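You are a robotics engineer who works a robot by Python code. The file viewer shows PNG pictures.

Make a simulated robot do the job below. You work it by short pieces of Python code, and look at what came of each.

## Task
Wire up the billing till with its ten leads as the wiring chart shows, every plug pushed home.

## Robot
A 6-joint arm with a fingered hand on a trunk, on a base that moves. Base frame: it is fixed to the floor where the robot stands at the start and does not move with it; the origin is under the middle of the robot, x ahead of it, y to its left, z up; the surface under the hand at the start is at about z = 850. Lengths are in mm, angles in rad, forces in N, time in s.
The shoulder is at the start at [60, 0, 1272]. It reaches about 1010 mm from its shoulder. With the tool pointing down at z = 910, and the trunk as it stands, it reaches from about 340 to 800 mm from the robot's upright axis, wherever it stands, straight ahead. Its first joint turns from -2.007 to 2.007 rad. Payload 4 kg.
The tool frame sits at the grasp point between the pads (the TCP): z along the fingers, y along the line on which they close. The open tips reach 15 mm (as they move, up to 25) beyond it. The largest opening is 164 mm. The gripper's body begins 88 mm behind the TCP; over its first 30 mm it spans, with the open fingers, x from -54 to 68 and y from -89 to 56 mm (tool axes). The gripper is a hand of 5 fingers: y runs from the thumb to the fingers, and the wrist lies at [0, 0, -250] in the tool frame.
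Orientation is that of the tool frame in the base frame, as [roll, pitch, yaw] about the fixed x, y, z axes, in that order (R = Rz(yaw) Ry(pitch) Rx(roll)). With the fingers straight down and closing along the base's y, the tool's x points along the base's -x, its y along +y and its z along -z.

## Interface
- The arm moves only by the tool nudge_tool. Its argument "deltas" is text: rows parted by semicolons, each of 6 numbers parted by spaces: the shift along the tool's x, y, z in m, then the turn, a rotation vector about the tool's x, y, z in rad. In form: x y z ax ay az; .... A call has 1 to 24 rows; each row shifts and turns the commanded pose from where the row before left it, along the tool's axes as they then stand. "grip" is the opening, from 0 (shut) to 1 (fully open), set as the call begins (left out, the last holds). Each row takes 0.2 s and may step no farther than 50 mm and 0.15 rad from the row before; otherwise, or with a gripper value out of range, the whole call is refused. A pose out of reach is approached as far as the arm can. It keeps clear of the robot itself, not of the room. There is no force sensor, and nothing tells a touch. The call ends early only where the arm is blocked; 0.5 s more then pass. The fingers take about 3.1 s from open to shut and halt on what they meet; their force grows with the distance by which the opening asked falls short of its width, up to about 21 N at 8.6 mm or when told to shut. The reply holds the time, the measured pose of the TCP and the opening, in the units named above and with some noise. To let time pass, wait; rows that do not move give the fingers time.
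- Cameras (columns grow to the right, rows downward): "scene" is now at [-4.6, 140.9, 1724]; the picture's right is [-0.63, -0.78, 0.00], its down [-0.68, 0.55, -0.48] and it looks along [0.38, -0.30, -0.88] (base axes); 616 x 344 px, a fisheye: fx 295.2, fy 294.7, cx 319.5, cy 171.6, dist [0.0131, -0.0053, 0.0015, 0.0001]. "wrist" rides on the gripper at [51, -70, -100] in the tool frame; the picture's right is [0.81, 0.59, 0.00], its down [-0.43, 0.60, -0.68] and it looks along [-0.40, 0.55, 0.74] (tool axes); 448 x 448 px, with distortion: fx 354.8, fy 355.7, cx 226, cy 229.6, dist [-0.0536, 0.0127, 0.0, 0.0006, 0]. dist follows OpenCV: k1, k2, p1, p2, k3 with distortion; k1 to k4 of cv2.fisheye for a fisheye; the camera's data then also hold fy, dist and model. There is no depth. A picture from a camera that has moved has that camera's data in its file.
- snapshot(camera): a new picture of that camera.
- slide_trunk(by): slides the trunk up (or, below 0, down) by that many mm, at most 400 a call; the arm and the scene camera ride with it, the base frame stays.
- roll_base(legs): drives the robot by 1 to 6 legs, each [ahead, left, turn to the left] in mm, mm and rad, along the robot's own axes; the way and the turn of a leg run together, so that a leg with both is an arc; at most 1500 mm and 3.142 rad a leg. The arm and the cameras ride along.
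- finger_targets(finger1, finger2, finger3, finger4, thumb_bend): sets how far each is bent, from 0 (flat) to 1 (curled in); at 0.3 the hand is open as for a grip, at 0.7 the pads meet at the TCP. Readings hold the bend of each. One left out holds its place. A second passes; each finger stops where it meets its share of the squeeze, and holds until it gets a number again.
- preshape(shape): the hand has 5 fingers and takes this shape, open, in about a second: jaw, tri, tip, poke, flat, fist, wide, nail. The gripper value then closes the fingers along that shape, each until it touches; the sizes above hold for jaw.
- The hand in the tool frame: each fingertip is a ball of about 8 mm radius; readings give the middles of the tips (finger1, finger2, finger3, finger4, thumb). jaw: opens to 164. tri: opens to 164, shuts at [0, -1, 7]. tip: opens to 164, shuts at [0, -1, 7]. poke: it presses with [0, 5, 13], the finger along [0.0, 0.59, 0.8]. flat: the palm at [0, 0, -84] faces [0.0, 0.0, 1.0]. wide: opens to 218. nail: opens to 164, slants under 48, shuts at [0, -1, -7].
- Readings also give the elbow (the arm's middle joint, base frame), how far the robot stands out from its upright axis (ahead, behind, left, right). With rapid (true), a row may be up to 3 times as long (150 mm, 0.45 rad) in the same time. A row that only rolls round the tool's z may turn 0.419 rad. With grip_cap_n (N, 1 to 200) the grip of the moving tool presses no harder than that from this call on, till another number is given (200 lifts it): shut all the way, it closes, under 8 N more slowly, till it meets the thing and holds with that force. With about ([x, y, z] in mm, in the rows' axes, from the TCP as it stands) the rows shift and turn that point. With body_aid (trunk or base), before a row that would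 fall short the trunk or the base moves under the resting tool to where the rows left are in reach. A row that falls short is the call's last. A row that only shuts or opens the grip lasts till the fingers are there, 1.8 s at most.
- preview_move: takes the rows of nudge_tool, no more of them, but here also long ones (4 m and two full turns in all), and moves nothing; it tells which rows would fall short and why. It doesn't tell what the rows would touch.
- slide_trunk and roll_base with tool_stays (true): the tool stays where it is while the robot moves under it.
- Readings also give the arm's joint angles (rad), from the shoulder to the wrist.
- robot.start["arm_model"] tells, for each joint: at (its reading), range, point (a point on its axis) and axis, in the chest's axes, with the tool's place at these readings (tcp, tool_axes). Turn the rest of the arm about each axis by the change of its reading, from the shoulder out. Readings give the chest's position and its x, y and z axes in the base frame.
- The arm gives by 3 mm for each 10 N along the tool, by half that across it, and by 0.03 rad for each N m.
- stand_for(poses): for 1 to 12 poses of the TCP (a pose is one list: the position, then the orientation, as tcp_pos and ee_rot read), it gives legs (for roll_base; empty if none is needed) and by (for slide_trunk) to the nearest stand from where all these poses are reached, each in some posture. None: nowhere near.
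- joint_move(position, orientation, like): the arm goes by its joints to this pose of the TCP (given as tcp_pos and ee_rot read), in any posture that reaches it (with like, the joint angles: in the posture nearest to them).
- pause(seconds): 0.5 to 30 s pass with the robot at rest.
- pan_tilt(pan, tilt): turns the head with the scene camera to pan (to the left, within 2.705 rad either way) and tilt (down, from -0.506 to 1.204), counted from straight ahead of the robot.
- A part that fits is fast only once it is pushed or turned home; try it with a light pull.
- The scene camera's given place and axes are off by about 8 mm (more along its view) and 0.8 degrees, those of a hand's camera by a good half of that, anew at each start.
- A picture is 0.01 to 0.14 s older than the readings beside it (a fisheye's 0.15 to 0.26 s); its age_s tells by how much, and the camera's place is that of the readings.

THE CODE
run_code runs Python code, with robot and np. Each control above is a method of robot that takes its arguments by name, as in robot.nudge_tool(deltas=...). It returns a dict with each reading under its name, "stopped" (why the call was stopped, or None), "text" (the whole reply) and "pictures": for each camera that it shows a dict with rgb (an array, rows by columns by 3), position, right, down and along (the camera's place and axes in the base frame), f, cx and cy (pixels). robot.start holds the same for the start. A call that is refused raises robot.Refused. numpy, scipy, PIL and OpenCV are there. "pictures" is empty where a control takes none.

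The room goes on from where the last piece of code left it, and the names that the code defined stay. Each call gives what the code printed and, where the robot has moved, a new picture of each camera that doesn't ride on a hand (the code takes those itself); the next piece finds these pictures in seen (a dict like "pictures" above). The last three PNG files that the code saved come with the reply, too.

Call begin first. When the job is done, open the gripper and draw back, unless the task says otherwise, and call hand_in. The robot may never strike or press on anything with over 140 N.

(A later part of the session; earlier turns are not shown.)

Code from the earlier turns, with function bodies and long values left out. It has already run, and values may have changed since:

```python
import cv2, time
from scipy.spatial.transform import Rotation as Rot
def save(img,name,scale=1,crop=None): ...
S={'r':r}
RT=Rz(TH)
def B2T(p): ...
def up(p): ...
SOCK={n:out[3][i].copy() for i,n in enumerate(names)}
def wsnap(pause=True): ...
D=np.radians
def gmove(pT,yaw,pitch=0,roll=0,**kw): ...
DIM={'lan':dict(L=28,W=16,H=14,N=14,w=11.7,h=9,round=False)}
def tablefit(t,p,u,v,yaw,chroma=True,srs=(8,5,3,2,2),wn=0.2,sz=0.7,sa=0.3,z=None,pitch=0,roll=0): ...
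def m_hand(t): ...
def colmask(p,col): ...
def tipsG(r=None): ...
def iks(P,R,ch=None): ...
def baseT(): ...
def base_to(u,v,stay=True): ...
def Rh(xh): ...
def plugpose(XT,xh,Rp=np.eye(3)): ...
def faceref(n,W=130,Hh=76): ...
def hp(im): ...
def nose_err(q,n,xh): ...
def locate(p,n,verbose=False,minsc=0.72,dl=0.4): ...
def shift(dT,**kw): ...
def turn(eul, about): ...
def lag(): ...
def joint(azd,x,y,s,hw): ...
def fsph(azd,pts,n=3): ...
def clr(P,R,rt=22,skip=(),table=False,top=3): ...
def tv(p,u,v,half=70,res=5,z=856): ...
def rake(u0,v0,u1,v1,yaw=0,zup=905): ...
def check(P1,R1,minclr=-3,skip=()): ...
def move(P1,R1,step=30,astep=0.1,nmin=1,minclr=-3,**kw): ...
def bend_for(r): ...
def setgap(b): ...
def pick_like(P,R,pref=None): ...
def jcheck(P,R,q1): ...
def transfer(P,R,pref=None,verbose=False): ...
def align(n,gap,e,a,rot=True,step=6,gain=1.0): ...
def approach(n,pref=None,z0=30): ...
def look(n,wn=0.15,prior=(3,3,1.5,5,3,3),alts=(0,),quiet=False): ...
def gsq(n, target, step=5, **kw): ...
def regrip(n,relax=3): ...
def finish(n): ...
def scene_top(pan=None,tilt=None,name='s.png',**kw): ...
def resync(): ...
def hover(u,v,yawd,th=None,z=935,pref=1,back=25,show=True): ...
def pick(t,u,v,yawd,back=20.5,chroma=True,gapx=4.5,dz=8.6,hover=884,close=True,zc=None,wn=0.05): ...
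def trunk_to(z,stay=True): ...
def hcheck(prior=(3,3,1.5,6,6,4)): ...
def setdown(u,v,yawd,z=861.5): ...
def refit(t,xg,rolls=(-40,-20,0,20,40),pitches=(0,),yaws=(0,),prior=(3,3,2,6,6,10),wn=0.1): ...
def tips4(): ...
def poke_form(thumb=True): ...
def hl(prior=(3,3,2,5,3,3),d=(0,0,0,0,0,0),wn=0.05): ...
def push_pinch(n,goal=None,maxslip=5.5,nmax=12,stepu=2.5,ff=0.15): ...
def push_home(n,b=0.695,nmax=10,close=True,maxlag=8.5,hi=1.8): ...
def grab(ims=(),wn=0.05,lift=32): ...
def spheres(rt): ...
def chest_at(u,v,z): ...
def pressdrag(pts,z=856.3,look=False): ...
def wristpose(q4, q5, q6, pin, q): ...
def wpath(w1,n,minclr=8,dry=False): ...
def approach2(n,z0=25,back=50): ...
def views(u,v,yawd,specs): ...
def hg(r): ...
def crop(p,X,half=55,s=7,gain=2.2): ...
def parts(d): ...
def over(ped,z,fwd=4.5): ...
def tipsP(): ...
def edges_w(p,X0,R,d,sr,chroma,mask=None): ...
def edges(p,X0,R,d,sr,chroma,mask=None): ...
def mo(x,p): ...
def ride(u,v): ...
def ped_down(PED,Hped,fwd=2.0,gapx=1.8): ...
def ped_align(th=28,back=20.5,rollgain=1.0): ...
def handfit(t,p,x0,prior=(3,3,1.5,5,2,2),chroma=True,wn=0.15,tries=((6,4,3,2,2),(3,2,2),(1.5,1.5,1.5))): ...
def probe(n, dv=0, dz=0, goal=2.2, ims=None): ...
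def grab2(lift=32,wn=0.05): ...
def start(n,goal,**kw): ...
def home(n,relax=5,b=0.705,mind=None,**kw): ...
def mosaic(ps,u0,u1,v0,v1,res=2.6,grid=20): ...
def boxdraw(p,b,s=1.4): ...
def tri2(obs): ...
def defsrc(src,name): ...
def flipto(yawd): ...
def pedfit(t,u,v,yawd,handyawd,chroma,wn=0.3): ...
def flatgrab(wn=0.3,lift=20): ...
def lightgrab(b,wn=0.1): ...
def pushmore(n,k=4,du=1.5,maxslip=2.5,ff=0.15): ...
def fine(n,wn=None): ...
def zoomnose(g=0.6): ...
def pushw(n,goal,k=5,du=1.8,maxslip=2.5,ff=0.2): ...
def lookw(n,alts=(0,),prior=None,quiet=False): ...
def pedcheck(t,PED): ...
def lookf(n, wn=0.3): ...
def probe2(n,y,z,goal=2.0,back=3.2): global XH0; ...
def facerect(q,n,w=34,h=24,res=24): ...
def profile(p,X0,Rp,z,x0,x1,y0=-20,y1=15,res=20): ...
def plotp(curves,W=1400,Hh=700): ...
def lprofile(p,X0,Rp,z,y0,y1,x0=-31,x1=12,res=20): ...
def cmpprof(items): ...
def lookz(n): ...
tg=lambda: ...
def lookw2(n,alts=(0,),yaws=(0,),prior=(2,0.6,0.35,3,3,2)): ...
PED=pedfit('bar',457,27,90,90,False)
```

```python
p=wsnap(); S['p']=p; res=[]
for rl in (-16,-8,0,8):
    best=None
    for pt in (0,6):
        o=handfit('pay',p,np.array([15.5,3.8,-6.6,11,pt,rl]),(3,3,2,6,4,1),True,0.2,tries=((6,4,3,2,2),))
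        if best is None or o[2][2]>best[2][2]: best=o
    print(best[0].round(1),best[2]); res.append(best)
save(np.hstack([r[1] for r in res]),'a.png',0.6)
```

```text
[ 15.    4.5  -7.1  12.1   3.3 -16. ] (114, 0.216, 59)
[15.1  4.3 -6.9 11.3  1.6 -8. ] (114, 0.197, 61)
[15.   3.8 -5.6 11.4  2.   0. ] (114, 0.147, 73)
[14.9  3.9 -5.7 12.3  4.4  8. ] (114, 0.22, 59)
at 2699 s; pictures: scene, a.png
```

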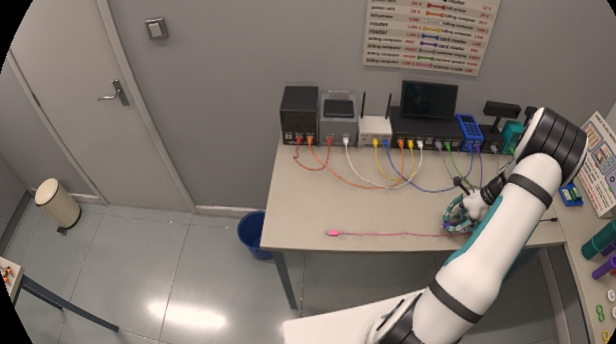

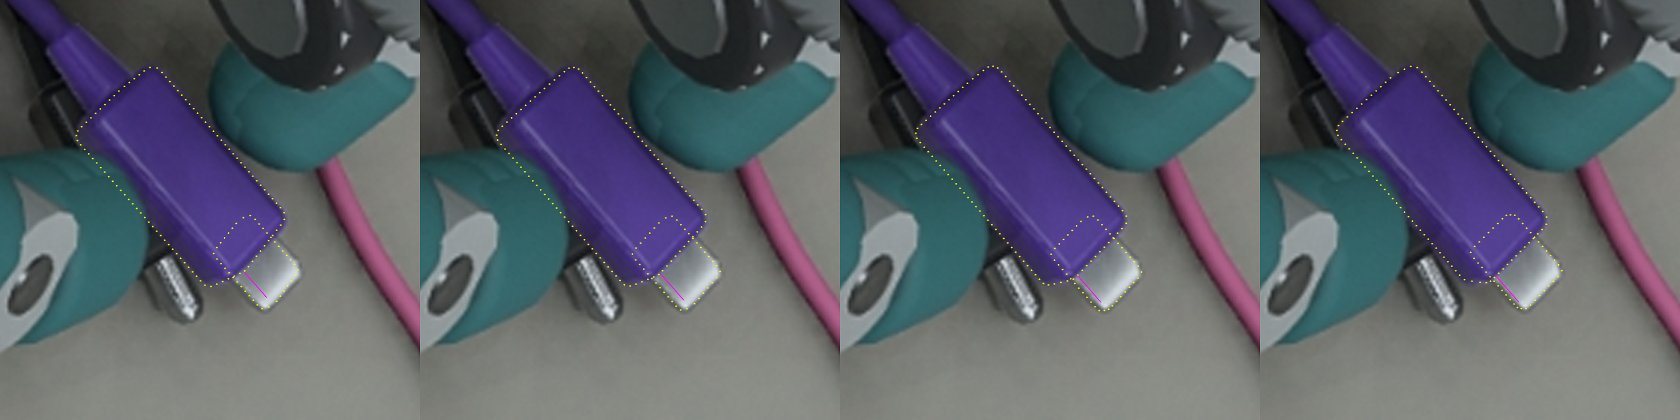

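```python
S['xh']=res[2][0].copy(); X0,Rp,_=m_hand('pay')(S['xh'],S['p']); S['on']=np.r_[B2T(X0),np.degrees(Rot.from_matrix(RT.T@Rp).as_euler('ZYX'))]; print(S['on'].round(1))
S['on'][4:]=0; ped_align(29,21.5,0); S['xh'][5]=0; im=hl(wn=.2); print(tipsP(),S['r']['joint angles'])
```

```text
[449.5  28.8 867.2 105.9   2.    0. ]
refit [23.  -1.1  1.3 -0.2  0.8  0. ] (123, 0.141, 78) [[-0.1, -14.7, -0.3], [-0.6, 15.6, 0.5]]
[[-23.0, -13.7, -1.9], [-23.7, 16.6, -1.1]]
on [449.3  29.9 866.9 105.7   0.6  -0.1]
hand [23.  -1.1  1.2  0.1  1.4  0. ] (0.154, 79) [[-0.1, -14.7, -0.3], [-0.6, 15.6, 0.5]] tips over centre -1.7 gap 30.3 z 865.7
[[-23.0, -13.5, -2.1], [-23.5, 16.8, -1.4]] [0.953, 0.806, 0.0, 1.67, 0.311, 1.115, 0.387]
at 2701 s; pictures: scene, b.png
```

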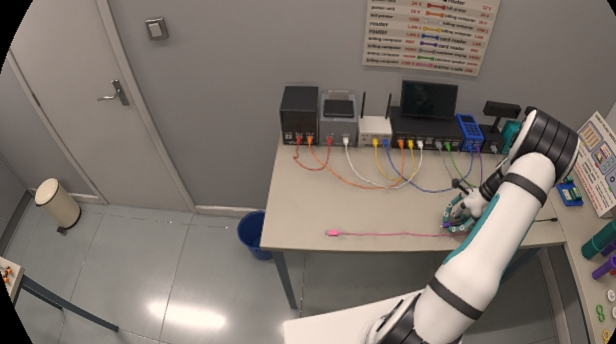

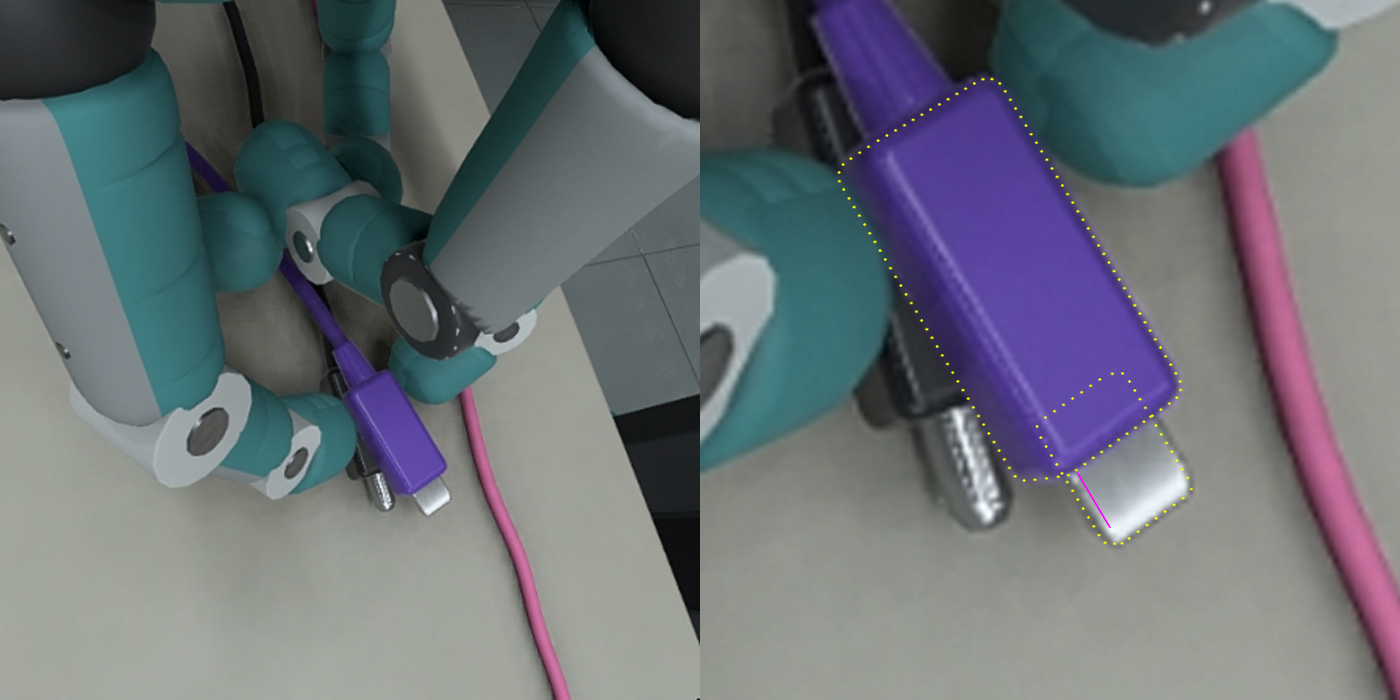

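```python
shift([-0.2,1.3,2.2],step=2); im=hl(d=(-1.3,0,-2.2,0,0,0),wn=.2); print(tipsP())
grab(wn=.2,lift=20); print(tipsP())
```

```text
hand [20.8 -0.6 -0.3  0.5  1.7  0. ] (0.164, 73) [[-0.1, -14.7, -0.3], [-0.6, 15.6, 0.5]] tips over centre -0.3 gap 30.3 z 867.5
[[-21.0, -14.0, -0.6], [-21.3, 16.3, 0.1]]
hand [17.4 -0.6 -0.1  0.3  2.1  0. ] (0.149, 57) [[-3.6, -11.6, 0.1], [-3.7, 11.9, -0.3]] tips over centre -0.8 gap 23.5 z 867.4
hand [16.6  0.2 -0.6  2.   2.5  0. ] (0.161, 55) [[-4.9, -11.4, -0.1], [-5.0, 12.2, 0.6]] tips over centre -0.0 gap 23.6 z 894.6
[[-21.9, -10.8, -0.4], [-21.3, 12.8, 0.3]]
at 2709 s; pictures: scene, b.png
```

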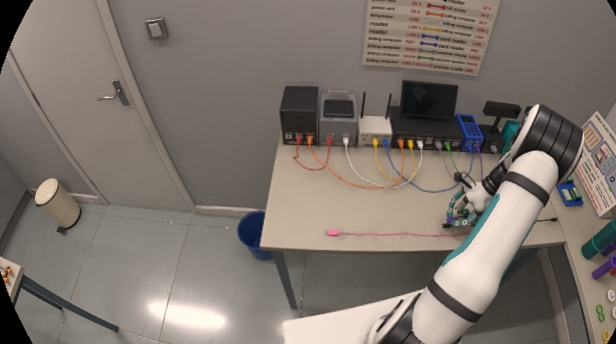

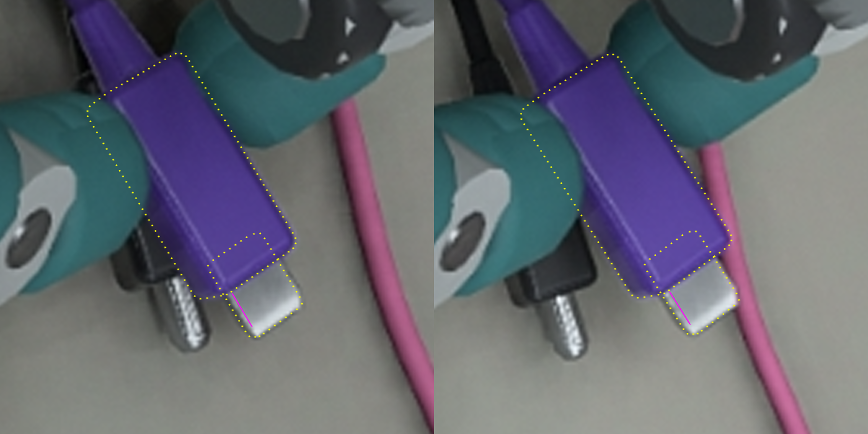

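```python
XG=S['xh'].copy()
gmove([492,42,910],D(92),step=12); gmove([560,80,922],D(65),step=15); gmove([640,68,925],D(30),step=15); gmove([705,22,922],D(2),step=15)
print(S['r']['joint angles'])
trunk_to(1060); resync()
im=hl(wn=0.2); xh=S['xh']; print(clr(*plugpose(SOCK['CPAY']+[-3,0,0],xh),13,top=4))
approach2('CPAY'); save(np.hstack([cv2.resize(up(S['p']),(700,700),interpolation=cv2.INTER_CUBIC),S['im']]),'a.png',0.8)
```

```text
[0.67, 0.703, 0.0, 1.684, 0.661, 0.361, 2.108]
hand [16.6  0.4 -0.3  2.2  1.5  0. ] (0.153, 63) [[-4.9, -11.4, -0.1], [-5.0, 12.2, 0.6]] tips over centre -0.0 gap 23.6 z 921.8
[(-1.8, 'f1', 'CVID'), (-0.4, 'f4', 'CU1'), (6.5, 'f1', 'CVIDc'), (6.8, 'f4', 'CU1c')]
hand [16.6  0.4 -0.3  2.1  1.7  0. ] (108, 0.139, 66)
hand [16.6  0.3 -0.3  2.2  2.1  0. ] (0.137, 65) loc ([0.8, 1.2, -0.2], 9, 0.16) NOSE [-19.6   0.6   0.4] [0.1 0.6 0.1] lag [-0.4 -0.6 -0.6] tips [-5.   0.4  0.3]
hand [16.6  0.3 -0.2  2.2  2.   0. ] (0.142, 64) loc ([0.5, 0.8, -0.0], 10, 0.15) NOSE [-9.5 -0.2 -0.5] [-0.3 -0.  -0.3] lag [-0.9 -0.6  0. ] tips [-5.   0.4  0.3]
hand [16.6  0.3 -0.2  2.1  1.9  0. ] (0.139, 65) loc ([0.9, 1.2, -0.5], 7, 0.18) NOSE [-2.5  0.5 -1.3] [-0.4 -0.3 -0.2] lag [-0.9 -1.1  1.3] tips [-5.   0.4  0.3]
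hand [16.6  0.3 -0.2  2.   1.7  0. ] (0.144, 64) loc ([0.6, 1.0, -0.5], 5, 0.08) NOSE [-1.7 -0.6 -0.2] [-0.5 -0.5 -0.2] lag [-1.2 -0.5  1.6] tips [-5.   0.4  0.3]
hand [16.6  0.2 -0.2  2.   1.7  0. ] (0.139, 64) loc ([1.3, 1.6, -0.4], 7, 0.16) NOSE [-2.7  0.7  0.4] [-0.5 -0.4 -0.2] lag [-0.5 -1.2  1.2] tips [-5.   0.4  0.3]
[0.618, 0.703, 0.0, 1.456, 0.356, 0.487, 2.543]
at 2726 s; pictures: scene, b.png, a.png
```

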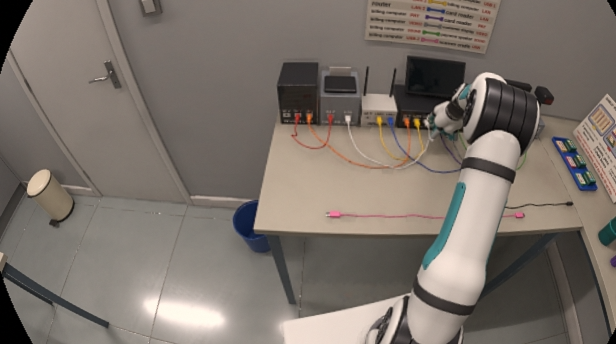

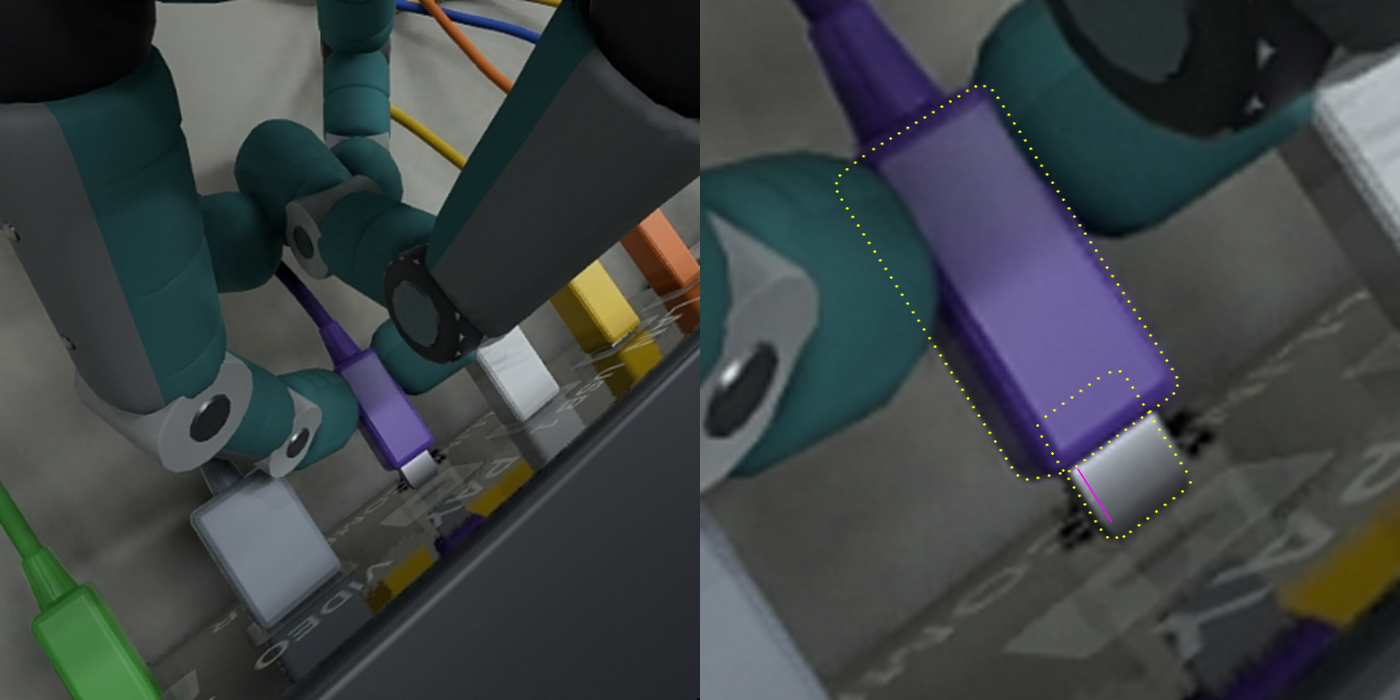

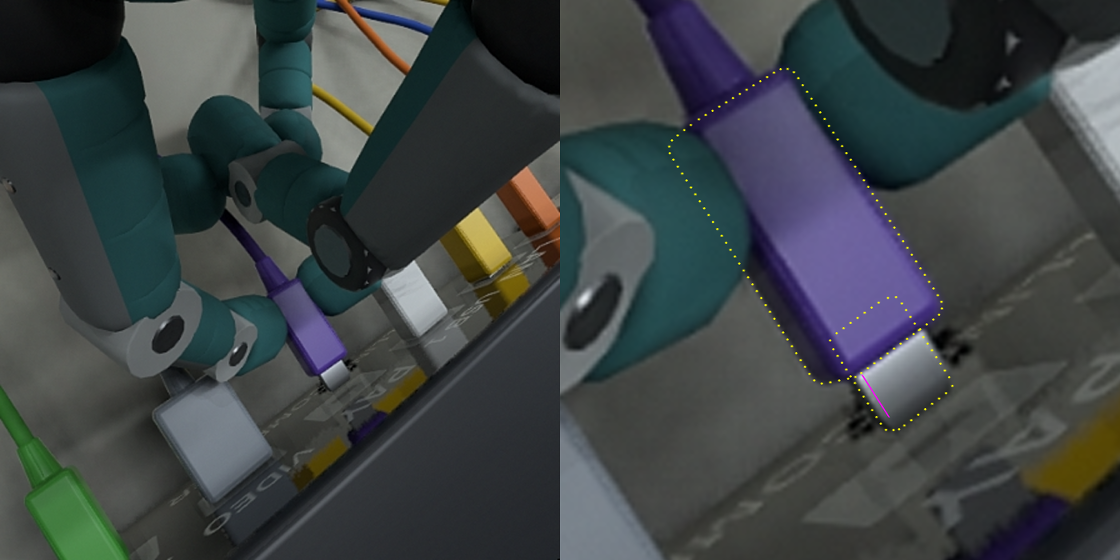

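```python
n='CPAY'; ims=[]
def creep(n,y,z,wn,tgts=(-1.2,-0.5)):
    e=S['e']
    for tg in tgts:
        shift([tg-e[0],(y-e[1])*0.7,(z-e[2])*0.7],step=2,minclr=-8); e,a=look(n,wn)
    return e
e=creep(n,0.4,-0.4,0.1)
if abs(e[1]-0.4)>0.5 or abs(e[2]+0.4)>0.5: e=creep(n,0.4,-0.4,0.1,(-0.6,))
shift([2.2,(0.4-e[1])*0.5,(-0.4-e[2])*0.5],step=1.5,minclr=-8); e,a=look(n,0.001,alts=(0,-1.5),prior=(1.5,2,1.5,4,3,3))
save(np.hstack([zoomnose(),cv2.resize(S['im'],(800,800))]),'a.png',0.8)
```

```text
hand [16.6 -0.  -0.6  1.2  2.3  0. ] (0.141, 62) loc ([0.5, 1.9, -0.4], 5, 0.1) NOSE [-0.5 -0.9 -0.4] [-1.3  0.  -0.2] lag [-1.3 -0.1  1.1] tips [-5.   0.4  0.3]
hand [16.5 -0.4 -0.6  0.6  2.7  0. ] (0.143, 64) loc ([0.9, 1.7, -0.8], 5, 0.1) NOSE [-0.5 -0.7 -0.7] [-1.9  0.5 -0.2] lag [-1.3  0.2  1.3] tips [-5.   0.4  0.3]
hand [16.5 -0.7 -1.1 -0.6  3.2  0. ] (0.127, 67) loc ([2.0, 1.1, 0.9], 5, 0.09) NOSE [-0.6 -0.3 -0.8] [-3.1  1.  -0.1] lag [-1.4  0.1  1. ] tips [-5.   0.4  0.3]
hand [15.8 -0.8 -1.5 -1.   3.6  0. ] (0.136, 62) loc ([0.7, 1.6, -0.4], 4, 0.07) NOSE [ 0.1 -0.  -0.9] [-3.5  1.4 -0.1] lag [-0.5  0.1  0.9] tips [-4.9 -0.4  0.4]
at 2731 s; pictures: scene, a.png
```

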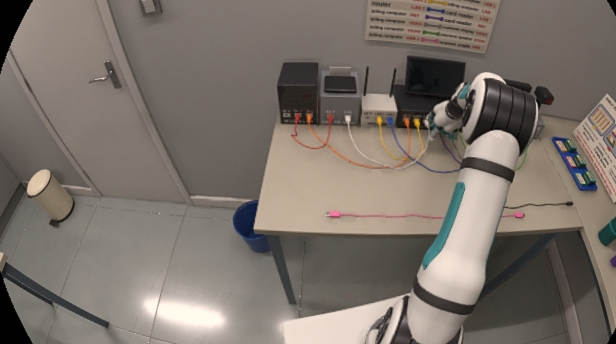

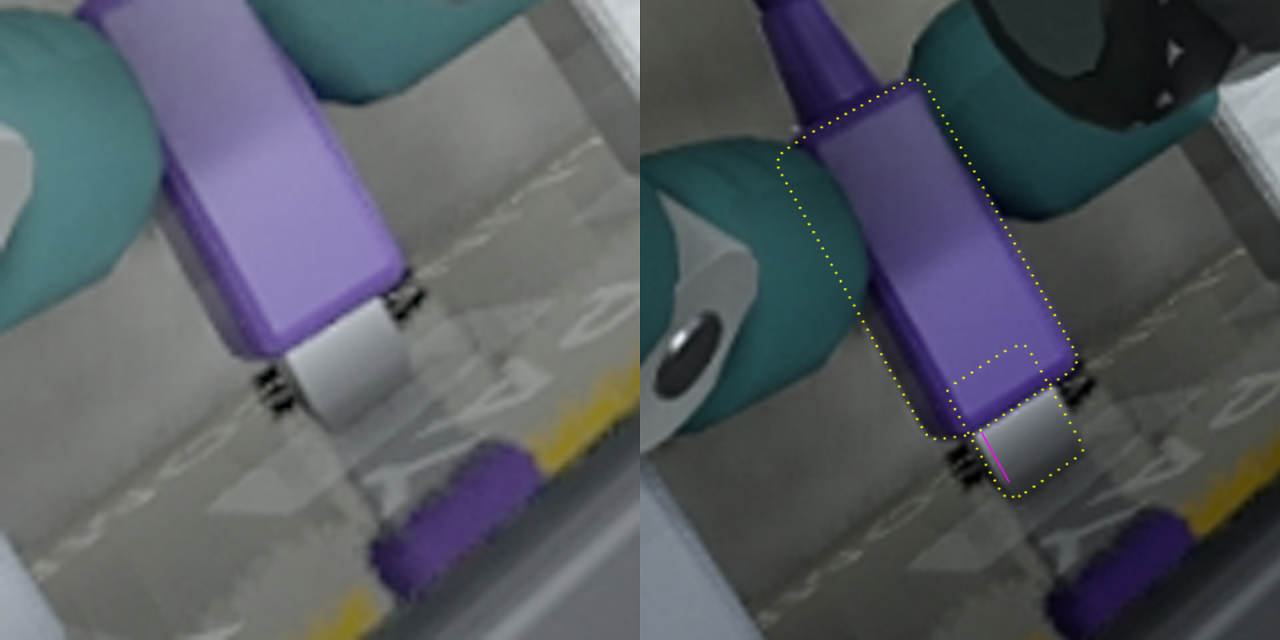

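```python
import inspect
print(DIM)
e,a=look('CPAY',0.001,alts=(0,-1.5))
save(np.hstack([cv2.resize(up(S['p']),(700,700),interpolation=cv2.INTER_CUBIC),cv2.resize(S['im'],(700,700))]),'c.png')
```

```text
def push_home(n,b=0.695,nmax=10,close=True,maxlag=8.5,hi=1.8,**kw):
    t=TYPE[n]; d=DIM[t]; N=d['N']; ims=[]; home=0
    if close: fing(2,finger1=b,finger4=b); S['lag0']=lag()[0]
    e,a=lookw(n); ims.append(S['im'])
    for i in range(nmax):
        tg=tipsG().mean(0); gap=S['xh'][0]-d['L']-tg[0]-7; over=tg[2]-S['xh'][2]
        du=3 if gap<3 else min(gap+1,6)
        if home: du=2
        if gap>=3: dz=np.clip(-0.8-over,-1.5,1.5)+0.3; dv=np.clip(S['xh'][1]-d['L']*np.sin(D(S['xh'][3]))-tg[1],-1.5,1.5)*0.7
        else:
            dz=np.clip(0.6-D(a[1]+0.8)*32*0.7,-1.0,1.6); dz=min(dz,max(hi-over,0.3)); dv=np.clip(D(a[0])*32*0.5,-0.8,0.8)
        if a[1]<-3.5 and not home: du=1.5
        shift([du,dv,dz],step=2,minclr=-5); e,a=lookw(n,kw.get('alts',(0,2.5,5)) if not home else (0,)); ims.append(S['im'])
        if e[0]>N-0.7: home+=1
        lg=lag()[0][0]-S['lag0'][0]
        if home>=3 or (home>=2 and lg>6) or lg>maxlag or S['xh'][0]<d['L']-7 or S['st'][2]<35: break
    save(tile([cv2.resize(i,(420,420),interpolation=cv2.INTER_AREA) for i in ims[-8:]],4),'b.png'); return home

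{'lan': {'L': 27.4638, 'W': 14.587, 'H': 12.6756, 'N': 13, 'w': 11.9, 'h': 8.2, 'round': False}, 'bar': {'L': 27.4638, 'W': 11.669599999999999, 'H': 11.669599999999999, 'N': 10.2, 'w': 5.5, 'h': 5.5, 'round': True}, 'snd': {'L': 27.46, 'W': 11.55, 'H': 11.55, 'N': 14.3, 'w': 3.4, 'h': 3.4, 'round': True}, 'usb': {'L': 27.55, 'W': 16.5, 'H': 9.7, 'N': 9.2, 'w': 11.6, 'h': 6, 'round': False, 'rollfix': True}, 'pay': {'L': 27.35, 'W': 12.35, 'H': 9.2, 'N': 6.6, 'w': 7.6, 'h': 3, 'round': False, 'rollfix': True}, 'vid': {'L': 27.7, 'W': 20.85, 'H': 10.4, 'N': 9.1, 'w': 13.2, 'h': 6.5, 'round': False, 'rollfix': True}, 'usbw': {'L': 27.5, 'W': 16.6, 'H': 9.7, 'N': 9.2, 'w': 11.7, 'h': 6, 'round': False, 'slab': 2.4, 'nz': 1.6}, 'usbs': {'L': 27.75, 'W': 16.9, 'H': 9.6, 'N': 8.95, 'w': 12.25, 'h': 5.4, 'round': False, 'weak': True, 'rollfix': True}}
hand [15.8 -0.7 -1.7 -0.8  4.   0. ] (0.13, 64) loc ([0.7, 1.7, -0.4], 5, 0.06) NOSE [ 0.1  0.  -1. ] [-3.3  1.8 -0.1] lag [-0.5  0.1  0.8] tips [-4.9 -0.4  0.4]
at 2731 s; pictures: scene, c.png
```

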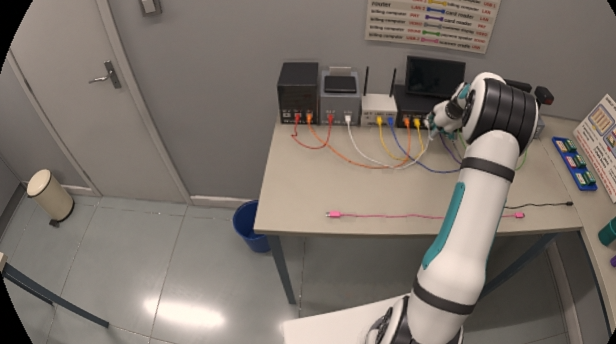

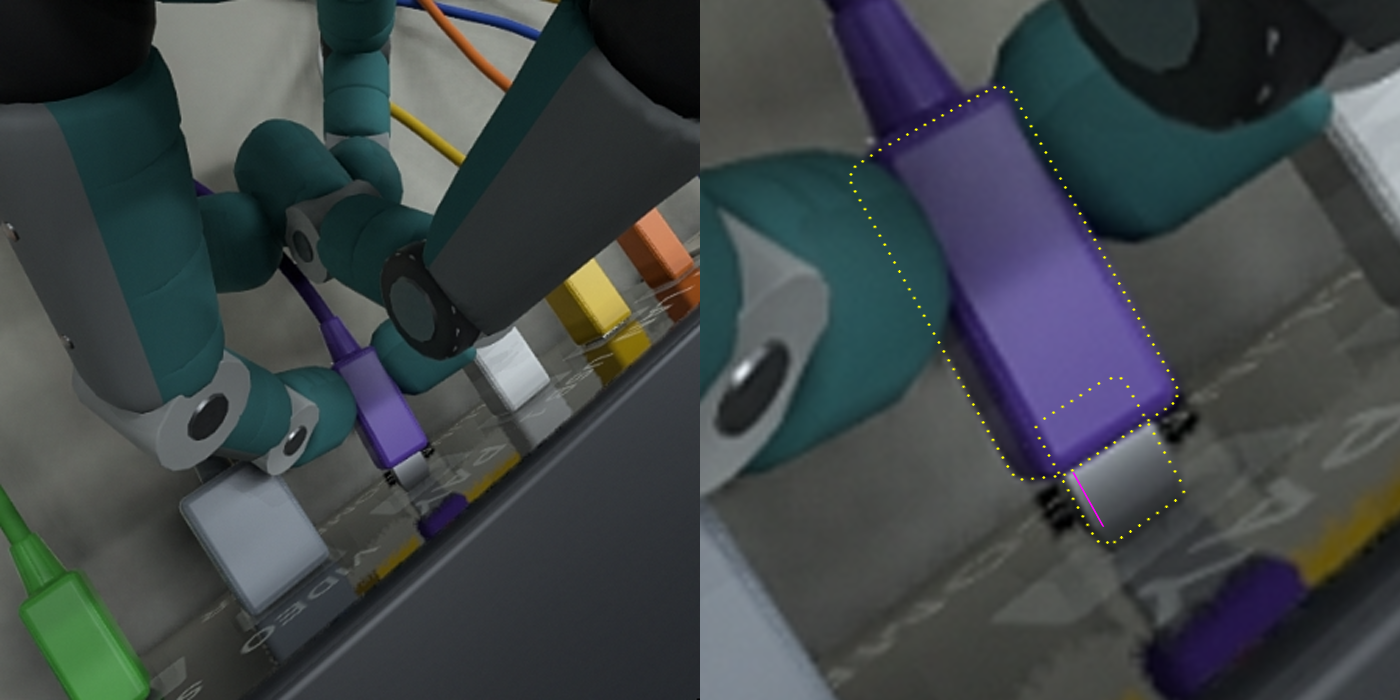

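```python
shift([0.3,-0.8,0.6],step=2,minclr=-8); e,a=look('CPAY',0.001,alts=(0,-1.5))
pushmore('CPAY',k=2,du=1.2)
```

```text
hand [15.8 -0.7 -1.7 -0.7  4.1  0. ] (0.133, 63) loc ([0.7, 1.7, -0.4], 5, 0.06) NOSE [ 0.1  0.1 -1.2] [-3.3  2.  -0.1] lag [-0.2 -0.7  1.4] tips [-4.9 -0.4  0.4]
hand [15.  -0.  -1.2  1.2  4.2  0. ] (0.129, 62) loc ([0.5, 1.3, -0.5], 4, 0.11) NOSE [ 0.7 -0.1 -1. ] [-1.3  2.  -0.2] lag [-0.4 -0.6  1.2] tips [-6.4 -0.   0.4]
   rel 21.4 [[-21.3, -11.9, -0.3], [-21.7, 12.8, 0.5]]
hand [14.4  0.2 -1.4  2.   4.5  0. ] (0.133, 63) loc ([-0.3, 0.1, -1.6], 4, 0.11) NOSE [ 1.1 -0.2 -0.8] [-0.5  2.3 -0.2] lag [-0.2 -0.5  0.4] tips [-6.4 -0.   0.4]
   rel 20.8 [[-20.8, -11.9, -0.2], [-20.9, 12.8, 0.6]]
at 2734 s; pictures: scene, b.png
```

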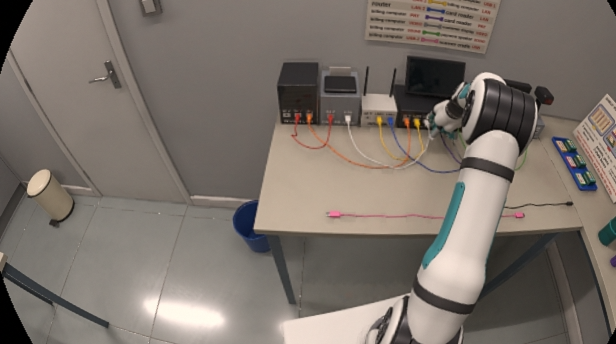

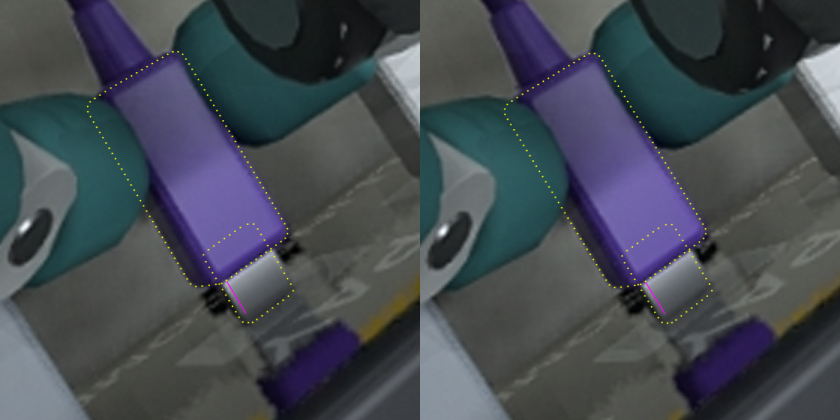

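```python
pushmore('CPAY',k=3,du=1.4)
```

```text
hand [13.4  0.5 -1.1  2.5  3.8  0. ] (0.141, 58) loc ([0.4, 1.6, -0.7], 3, 0.09) NOSE [ 1.3  0.  -1.3] [ 0.   1.7 -0.2] lag [-0.  -0.5  0.7] tips [-6.7 -0.1  0. ]
   rel 20.1 [[-20.5, -12.0, -1.1], [-19.7, 12.6, 0.6]]
hand [12.8  0.5 -1.1  2.8  3.3  0. ] (0.147, 57) loc ([0.8, 0.4, -0.7], 3, 0.1) NOSE [ 1.4  0.1 -1.5] [ 0.3  1.1 -0.2] lag [ 0.7 -0.4  0.5] tips [-7.4  0.2  0.2]
   rel 20.2 [[-21.4, -11.3, -0.5], [-19.0, 12.6, 0.8]]
hand [12.1  0.5 -0.9  3.   3.   0. ] (0.163, 53) loc ([0.3, 0.7, 0.1], 2, 0.03) NOSE [ 1.4 -0.  -0.5] [ 0.6  1.  -0.2] lag [ 1.5 -0.2 -0.4] tips [-8.  -0.1  0. ]
   rel 20.1 [[-20.8, -11.3, -0.5], [-19.5, 12.1, 0.3]]
at 2737 s; pictures: scene, b.png
```

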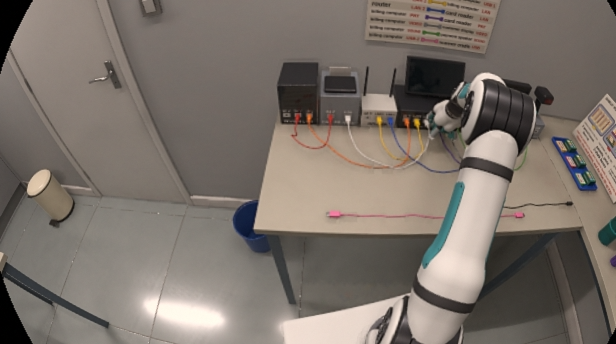

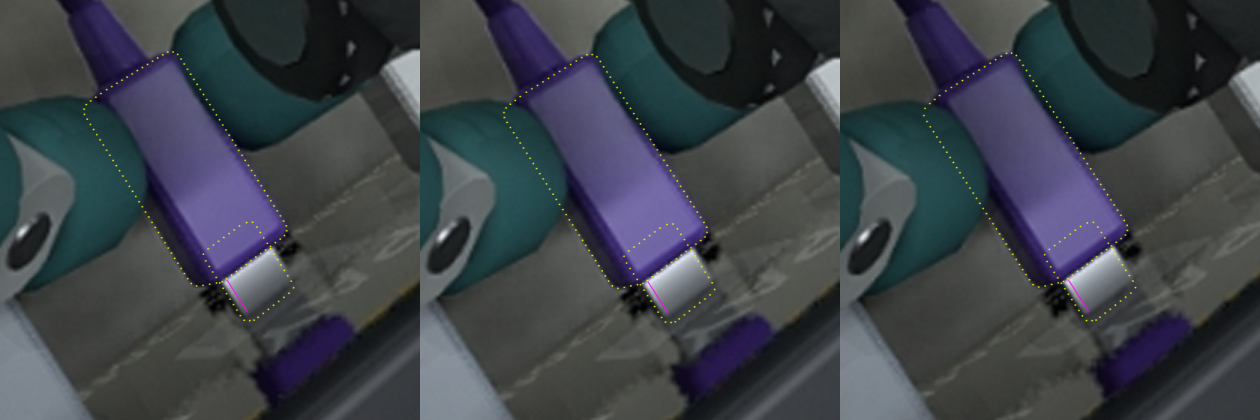

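```python
pushmore('CPAY',k=2,du=1.4)
```

```text
hand [11.2  0.5 -1.   2.9  3.   0. ] (0.145, 55) loc ([0.7, 0.9, 0.2], 2, 0.04) NOSE [ 1.7  0.1 -0.7] [ 0.5  1.  -0.2] lag [ 1.7 -0.1 -0.4] tips [-8.6 -0.2 -0.2]
   rel 19.9 [[-20.1, -12.1, -1.2], [-19.7, 12.6, 0.7]]
hand [10.8  0.6 -0.7  3.4  3.1  0. ] (0.147, 53) loc ([0.9, 1.6, 0.0], 2, 0.04) NOSE [ 2.1  0.2 -0.6] [ 1.   1.1 -0.3] lag [ 2.3  0.1 -0.4] tips [-9.2 -0.2  0.4]
   rel 20.0 [[-21.0, -11.7, -0.2], [-19.1, 12.7, 0.4]]
at 2739 s; pictures: scene, b.png
```

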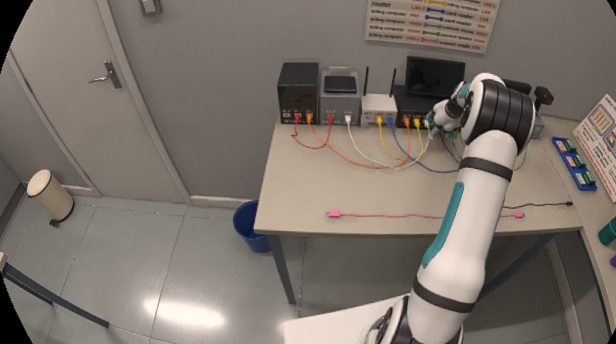

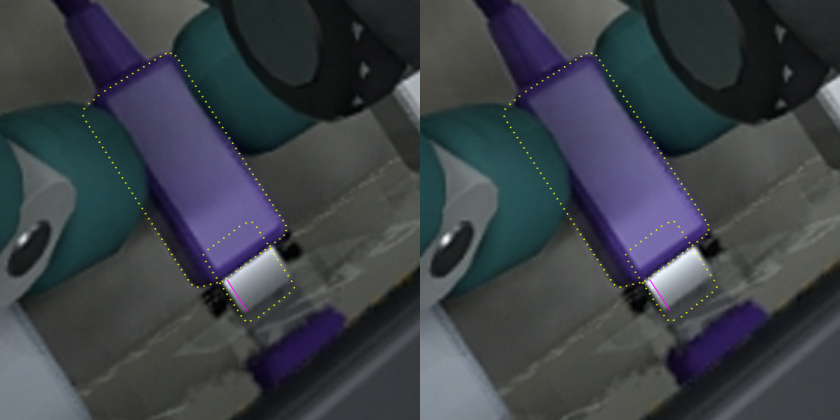

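```python
pushmore('CPAY',k=3,du=1.4)
```

```text
hand [10.3  0.5 -0.9  3.   3.1  0. ] (0.155, 51) loc ([-0.4, 1.4, 0.1], 2, 0.05) NOSE [ 2.4  0.2 -0.3] [ 0.6  1.1 -0.2] lag [ 2.9  0.2 -1. ] tips [-9.2 -0.2  0.4]
   rel 19.5 [[-20.5, -11.8, -0.0], [-18.7, 12.6, 0.7]]
hand [ 9.5  0.5 -1.   3.4  3.   0.1] (0.159, 48) loc ([-0.6, 1.6, 0.5], 2, 0.06) NOSE [ 2.7  0.4 -0.4] [ 1.   1.  -0.2] lag [ 3.1  0.3 -1.1] tips [-10.1  -0.2   0.1]
   rel 19.5 [[-19.9, -12.0, -0.0], [-19.2, 12.7, 0.2]]
hand [ 8.9  0.5 -1.1  3.3  3.1  0.1] (0.148, 50) loc ([0.9, 0.6, 0.7], 2, 0.05) NOSE [ 2.9  0.4 -0.2] [ 0.8  1.1 -0.2] lag [ 3.8  0.6 -1.5] tips [-10.1  -0.2   0.1]
   rel 18.9 [[-19.3, -12.0, 0.0], [-18.6, 12.7, 0.2]]
at 2742 s; pictures: scene, b.png
```

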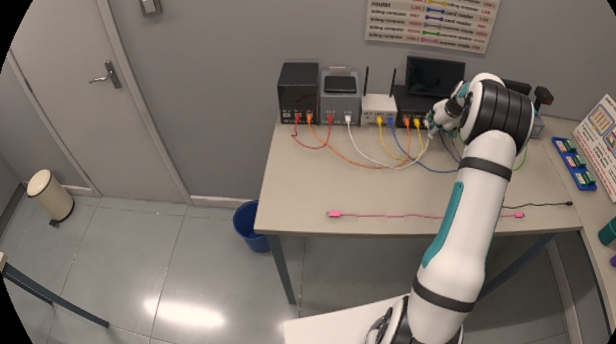

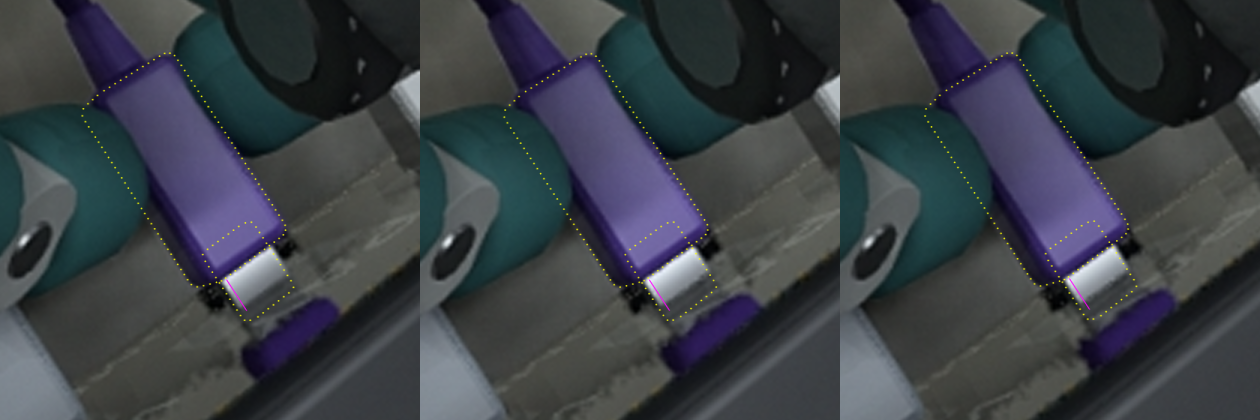

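```python
pushmore('CPAY',k=2,du=1.4,ff=0.45)
```

```text
hand [ 8.5  0.1 -1.1  3.   3.4  0.1] (0.155, 48) loc ([0.2, 0.3, -0.5], 2, 0.05) NOSE [ 2.9  0.5 -0.4] [ 0.5  1.4 -0.2] lag [ 4.7  0.3 -1.3] tips [-10.8  -0.1  -0.8]
   rel 19.3 [[-20.3, -11.4, -1.7], [-18.3, 12.9, 0.2]]
hand [ 7.9  0.2 -1.1  3.   3.1  0.1] (0.168, 50) loc None NOSE [ 1.9 -0.2 -0.5] [ 0.5  1.2 -0.1] lag [ 6.5  1.2 -1.1] tips [-11.1   0.   -0.6]
   rel 18.9 [[-19.7, -11.5, -1.6], [-18.1, 13.1, 0.7]]
at 2744 s; pictures: scene, b.png
```

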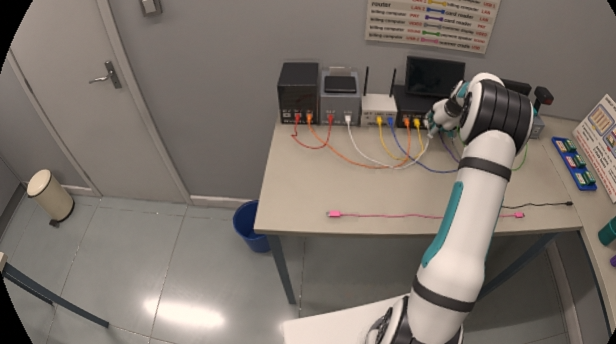

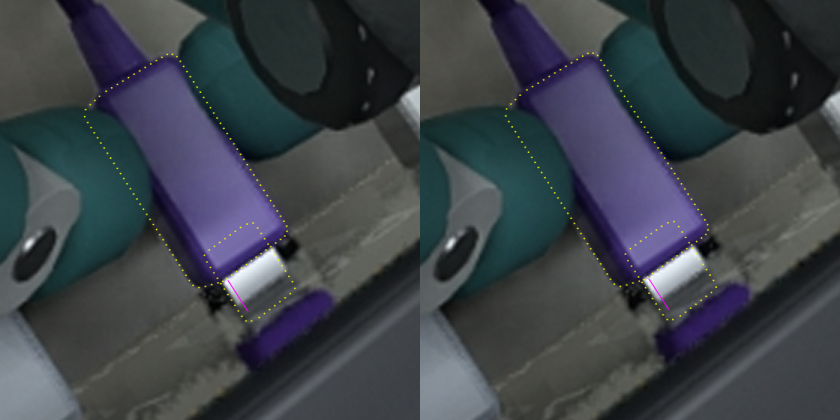

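```python
pushmore('CPAY',k=2,du=1.3,ff=0.45)
save(np.hstack([cv2.resize(up(S['p']),(700,700),interpolation=cv2.INTER_CUBIC),cv2.resize(S['im'],(700,700))]),'c.png')
```

```text
hand [ 7.2 -0.  -1.2  2.3  2.7  0.1] (0.159, 45) loc ([0.0, 0.7, 0.7], 2, 0.04) NOSE [ 3.6  0.6 -0.4] [-0.2  0.9 -0.2] lag [ 5.4  0.3 -1.2] tips [-11.3   0.7  -0.6]
   rel 18.5 [[-19.4, -10.3, -1.4], [-17.5, 13.1, 0.9]]
hand [ 7.1 -0.  -1.3  2.2  2.3  0.1] (0.154, 46) loc None NOSE [ 5.7 -0.5 -0.2] [-0.3  0.3 -0.2] lag [ 4.6  1.3 -1. ] tips [-11.3  -0.2  -0.6]
   rel 18.4 [[-19.3, -12.1, -1.2], [-17.5, 13.1, 1.1]]
at 2746 s; pictures: scene, b.png, c.png
```

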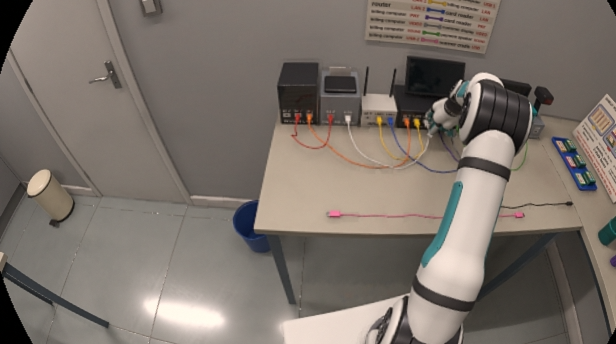

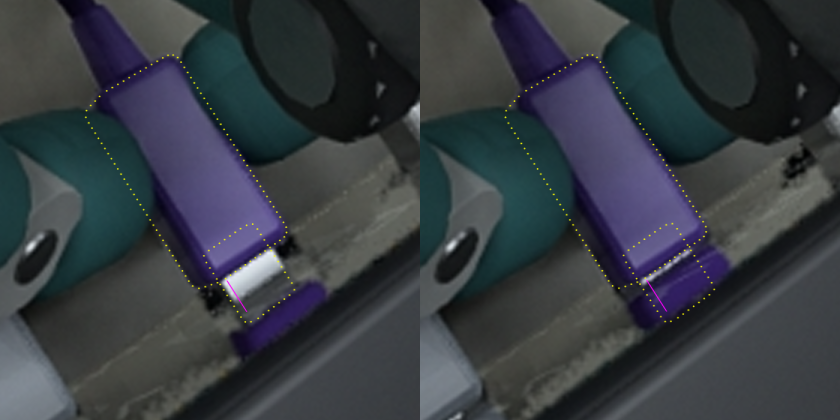

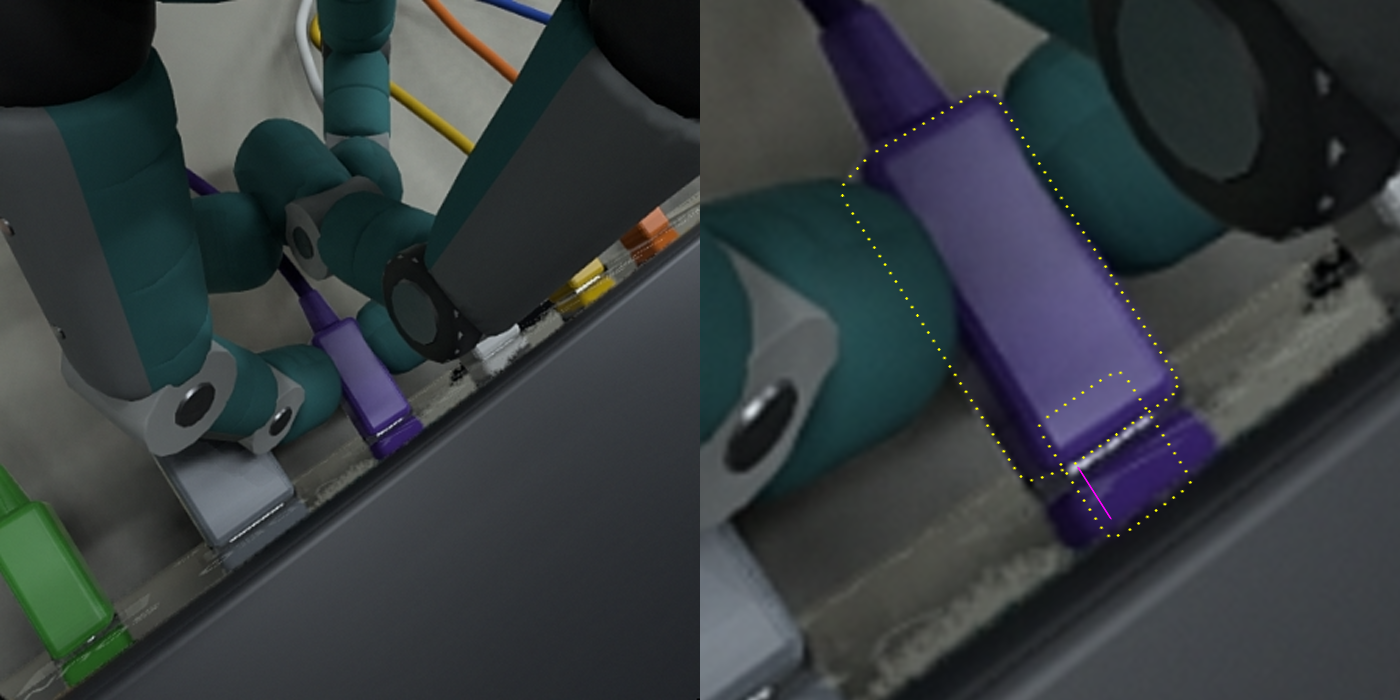

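```python
S['depth']=6.3
home('CPAY',relax=7,b=0.705,maxlag=5)
```

```text
hand [17.1 -0.4 -2.2  1.2  3.7  0.5] (0.138, 92) loc ([0.4, 0.6, -1.1], 4, 0.1) NOSE [ 6.5  0.3 -0.3] [-1.3  1.2  0.1] lag [-1.3 -0.4 -1.5] tips [-10.3   1.    1.8] 41.7
hand [37.7  0.5  2.4 -2.   0.3 -0.3] (0.146, 113) loc ([0.9, 0.6, -1.3], 7, 0.17) NOSE [ 6.7  0.3 -0.4] [-1.9  0.4  0. ] lag [-0.7 -0.3  1. ] tips [-0.1 -1.1  0.5] 34.1
hand [36.6 -0.5  0.1 -2.   0.2 -0.3] (0.129, 113) loc ([0.9, 1.3, -0.3], 7, 0.16) NOSE [ 6.7  0.3 -0.4] [-1.8  0.3 -0. ] lag [-1.4 -1.2  1.3] tips [ 0.3 -0.6  0.4] 35.2
hand [37.  -0.1 -0.4  0.5 -1.3 -0.3] (0.14, 113) loc ([0.7, 1.3, -0.4], 6, 0.14) NOSE [ 6.7  0.4 -0.4] [ 0.7 -1.3  0. ] lag [-1.  -0.6  0.9] tips [-1.2 -0.  -1.3] 18.3
hand [34.   0.5 -0.   1.7 -2.5 -0.2] (0.146, 108) loc ([-0.3, 0.6, -0.9], 6, 0.16) NOSE [ 6.8  0.5 -0.5] [ 1.9 -2.3  0. ] lag [ 0.8 -0.1  1.7] tips [-3.2 -0.2 -1.7] 17.7
hand [32.8  0.2 -1.3  1.2 -1.9 -0.4] (0.128, 109) loc ([0.8, 1.4, -0.5], 6, 0.1) NOSE [ 6.9  0.5 -0.6] [ 1.4 -1.5  0. ] lag [ 1.6 -0.   1.6] tips [-4.4  0.4 -2.1] 17.2
hand [30.7 -0.4 -1.8  0.9 -1.5 -0.3] (0.119, 107) loc ([1.0, 1.0, -0.8], 5, 0.09) NOSE [ 6.9  0.5 -0.6] [ 1.1 -1.2  0. ] lag [ 1.5 -0.3  2. ] tips [-4.5 -0.2 -2.6] 16.0
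3
at 2761 s; pictures: scene, a.png, b.png
```

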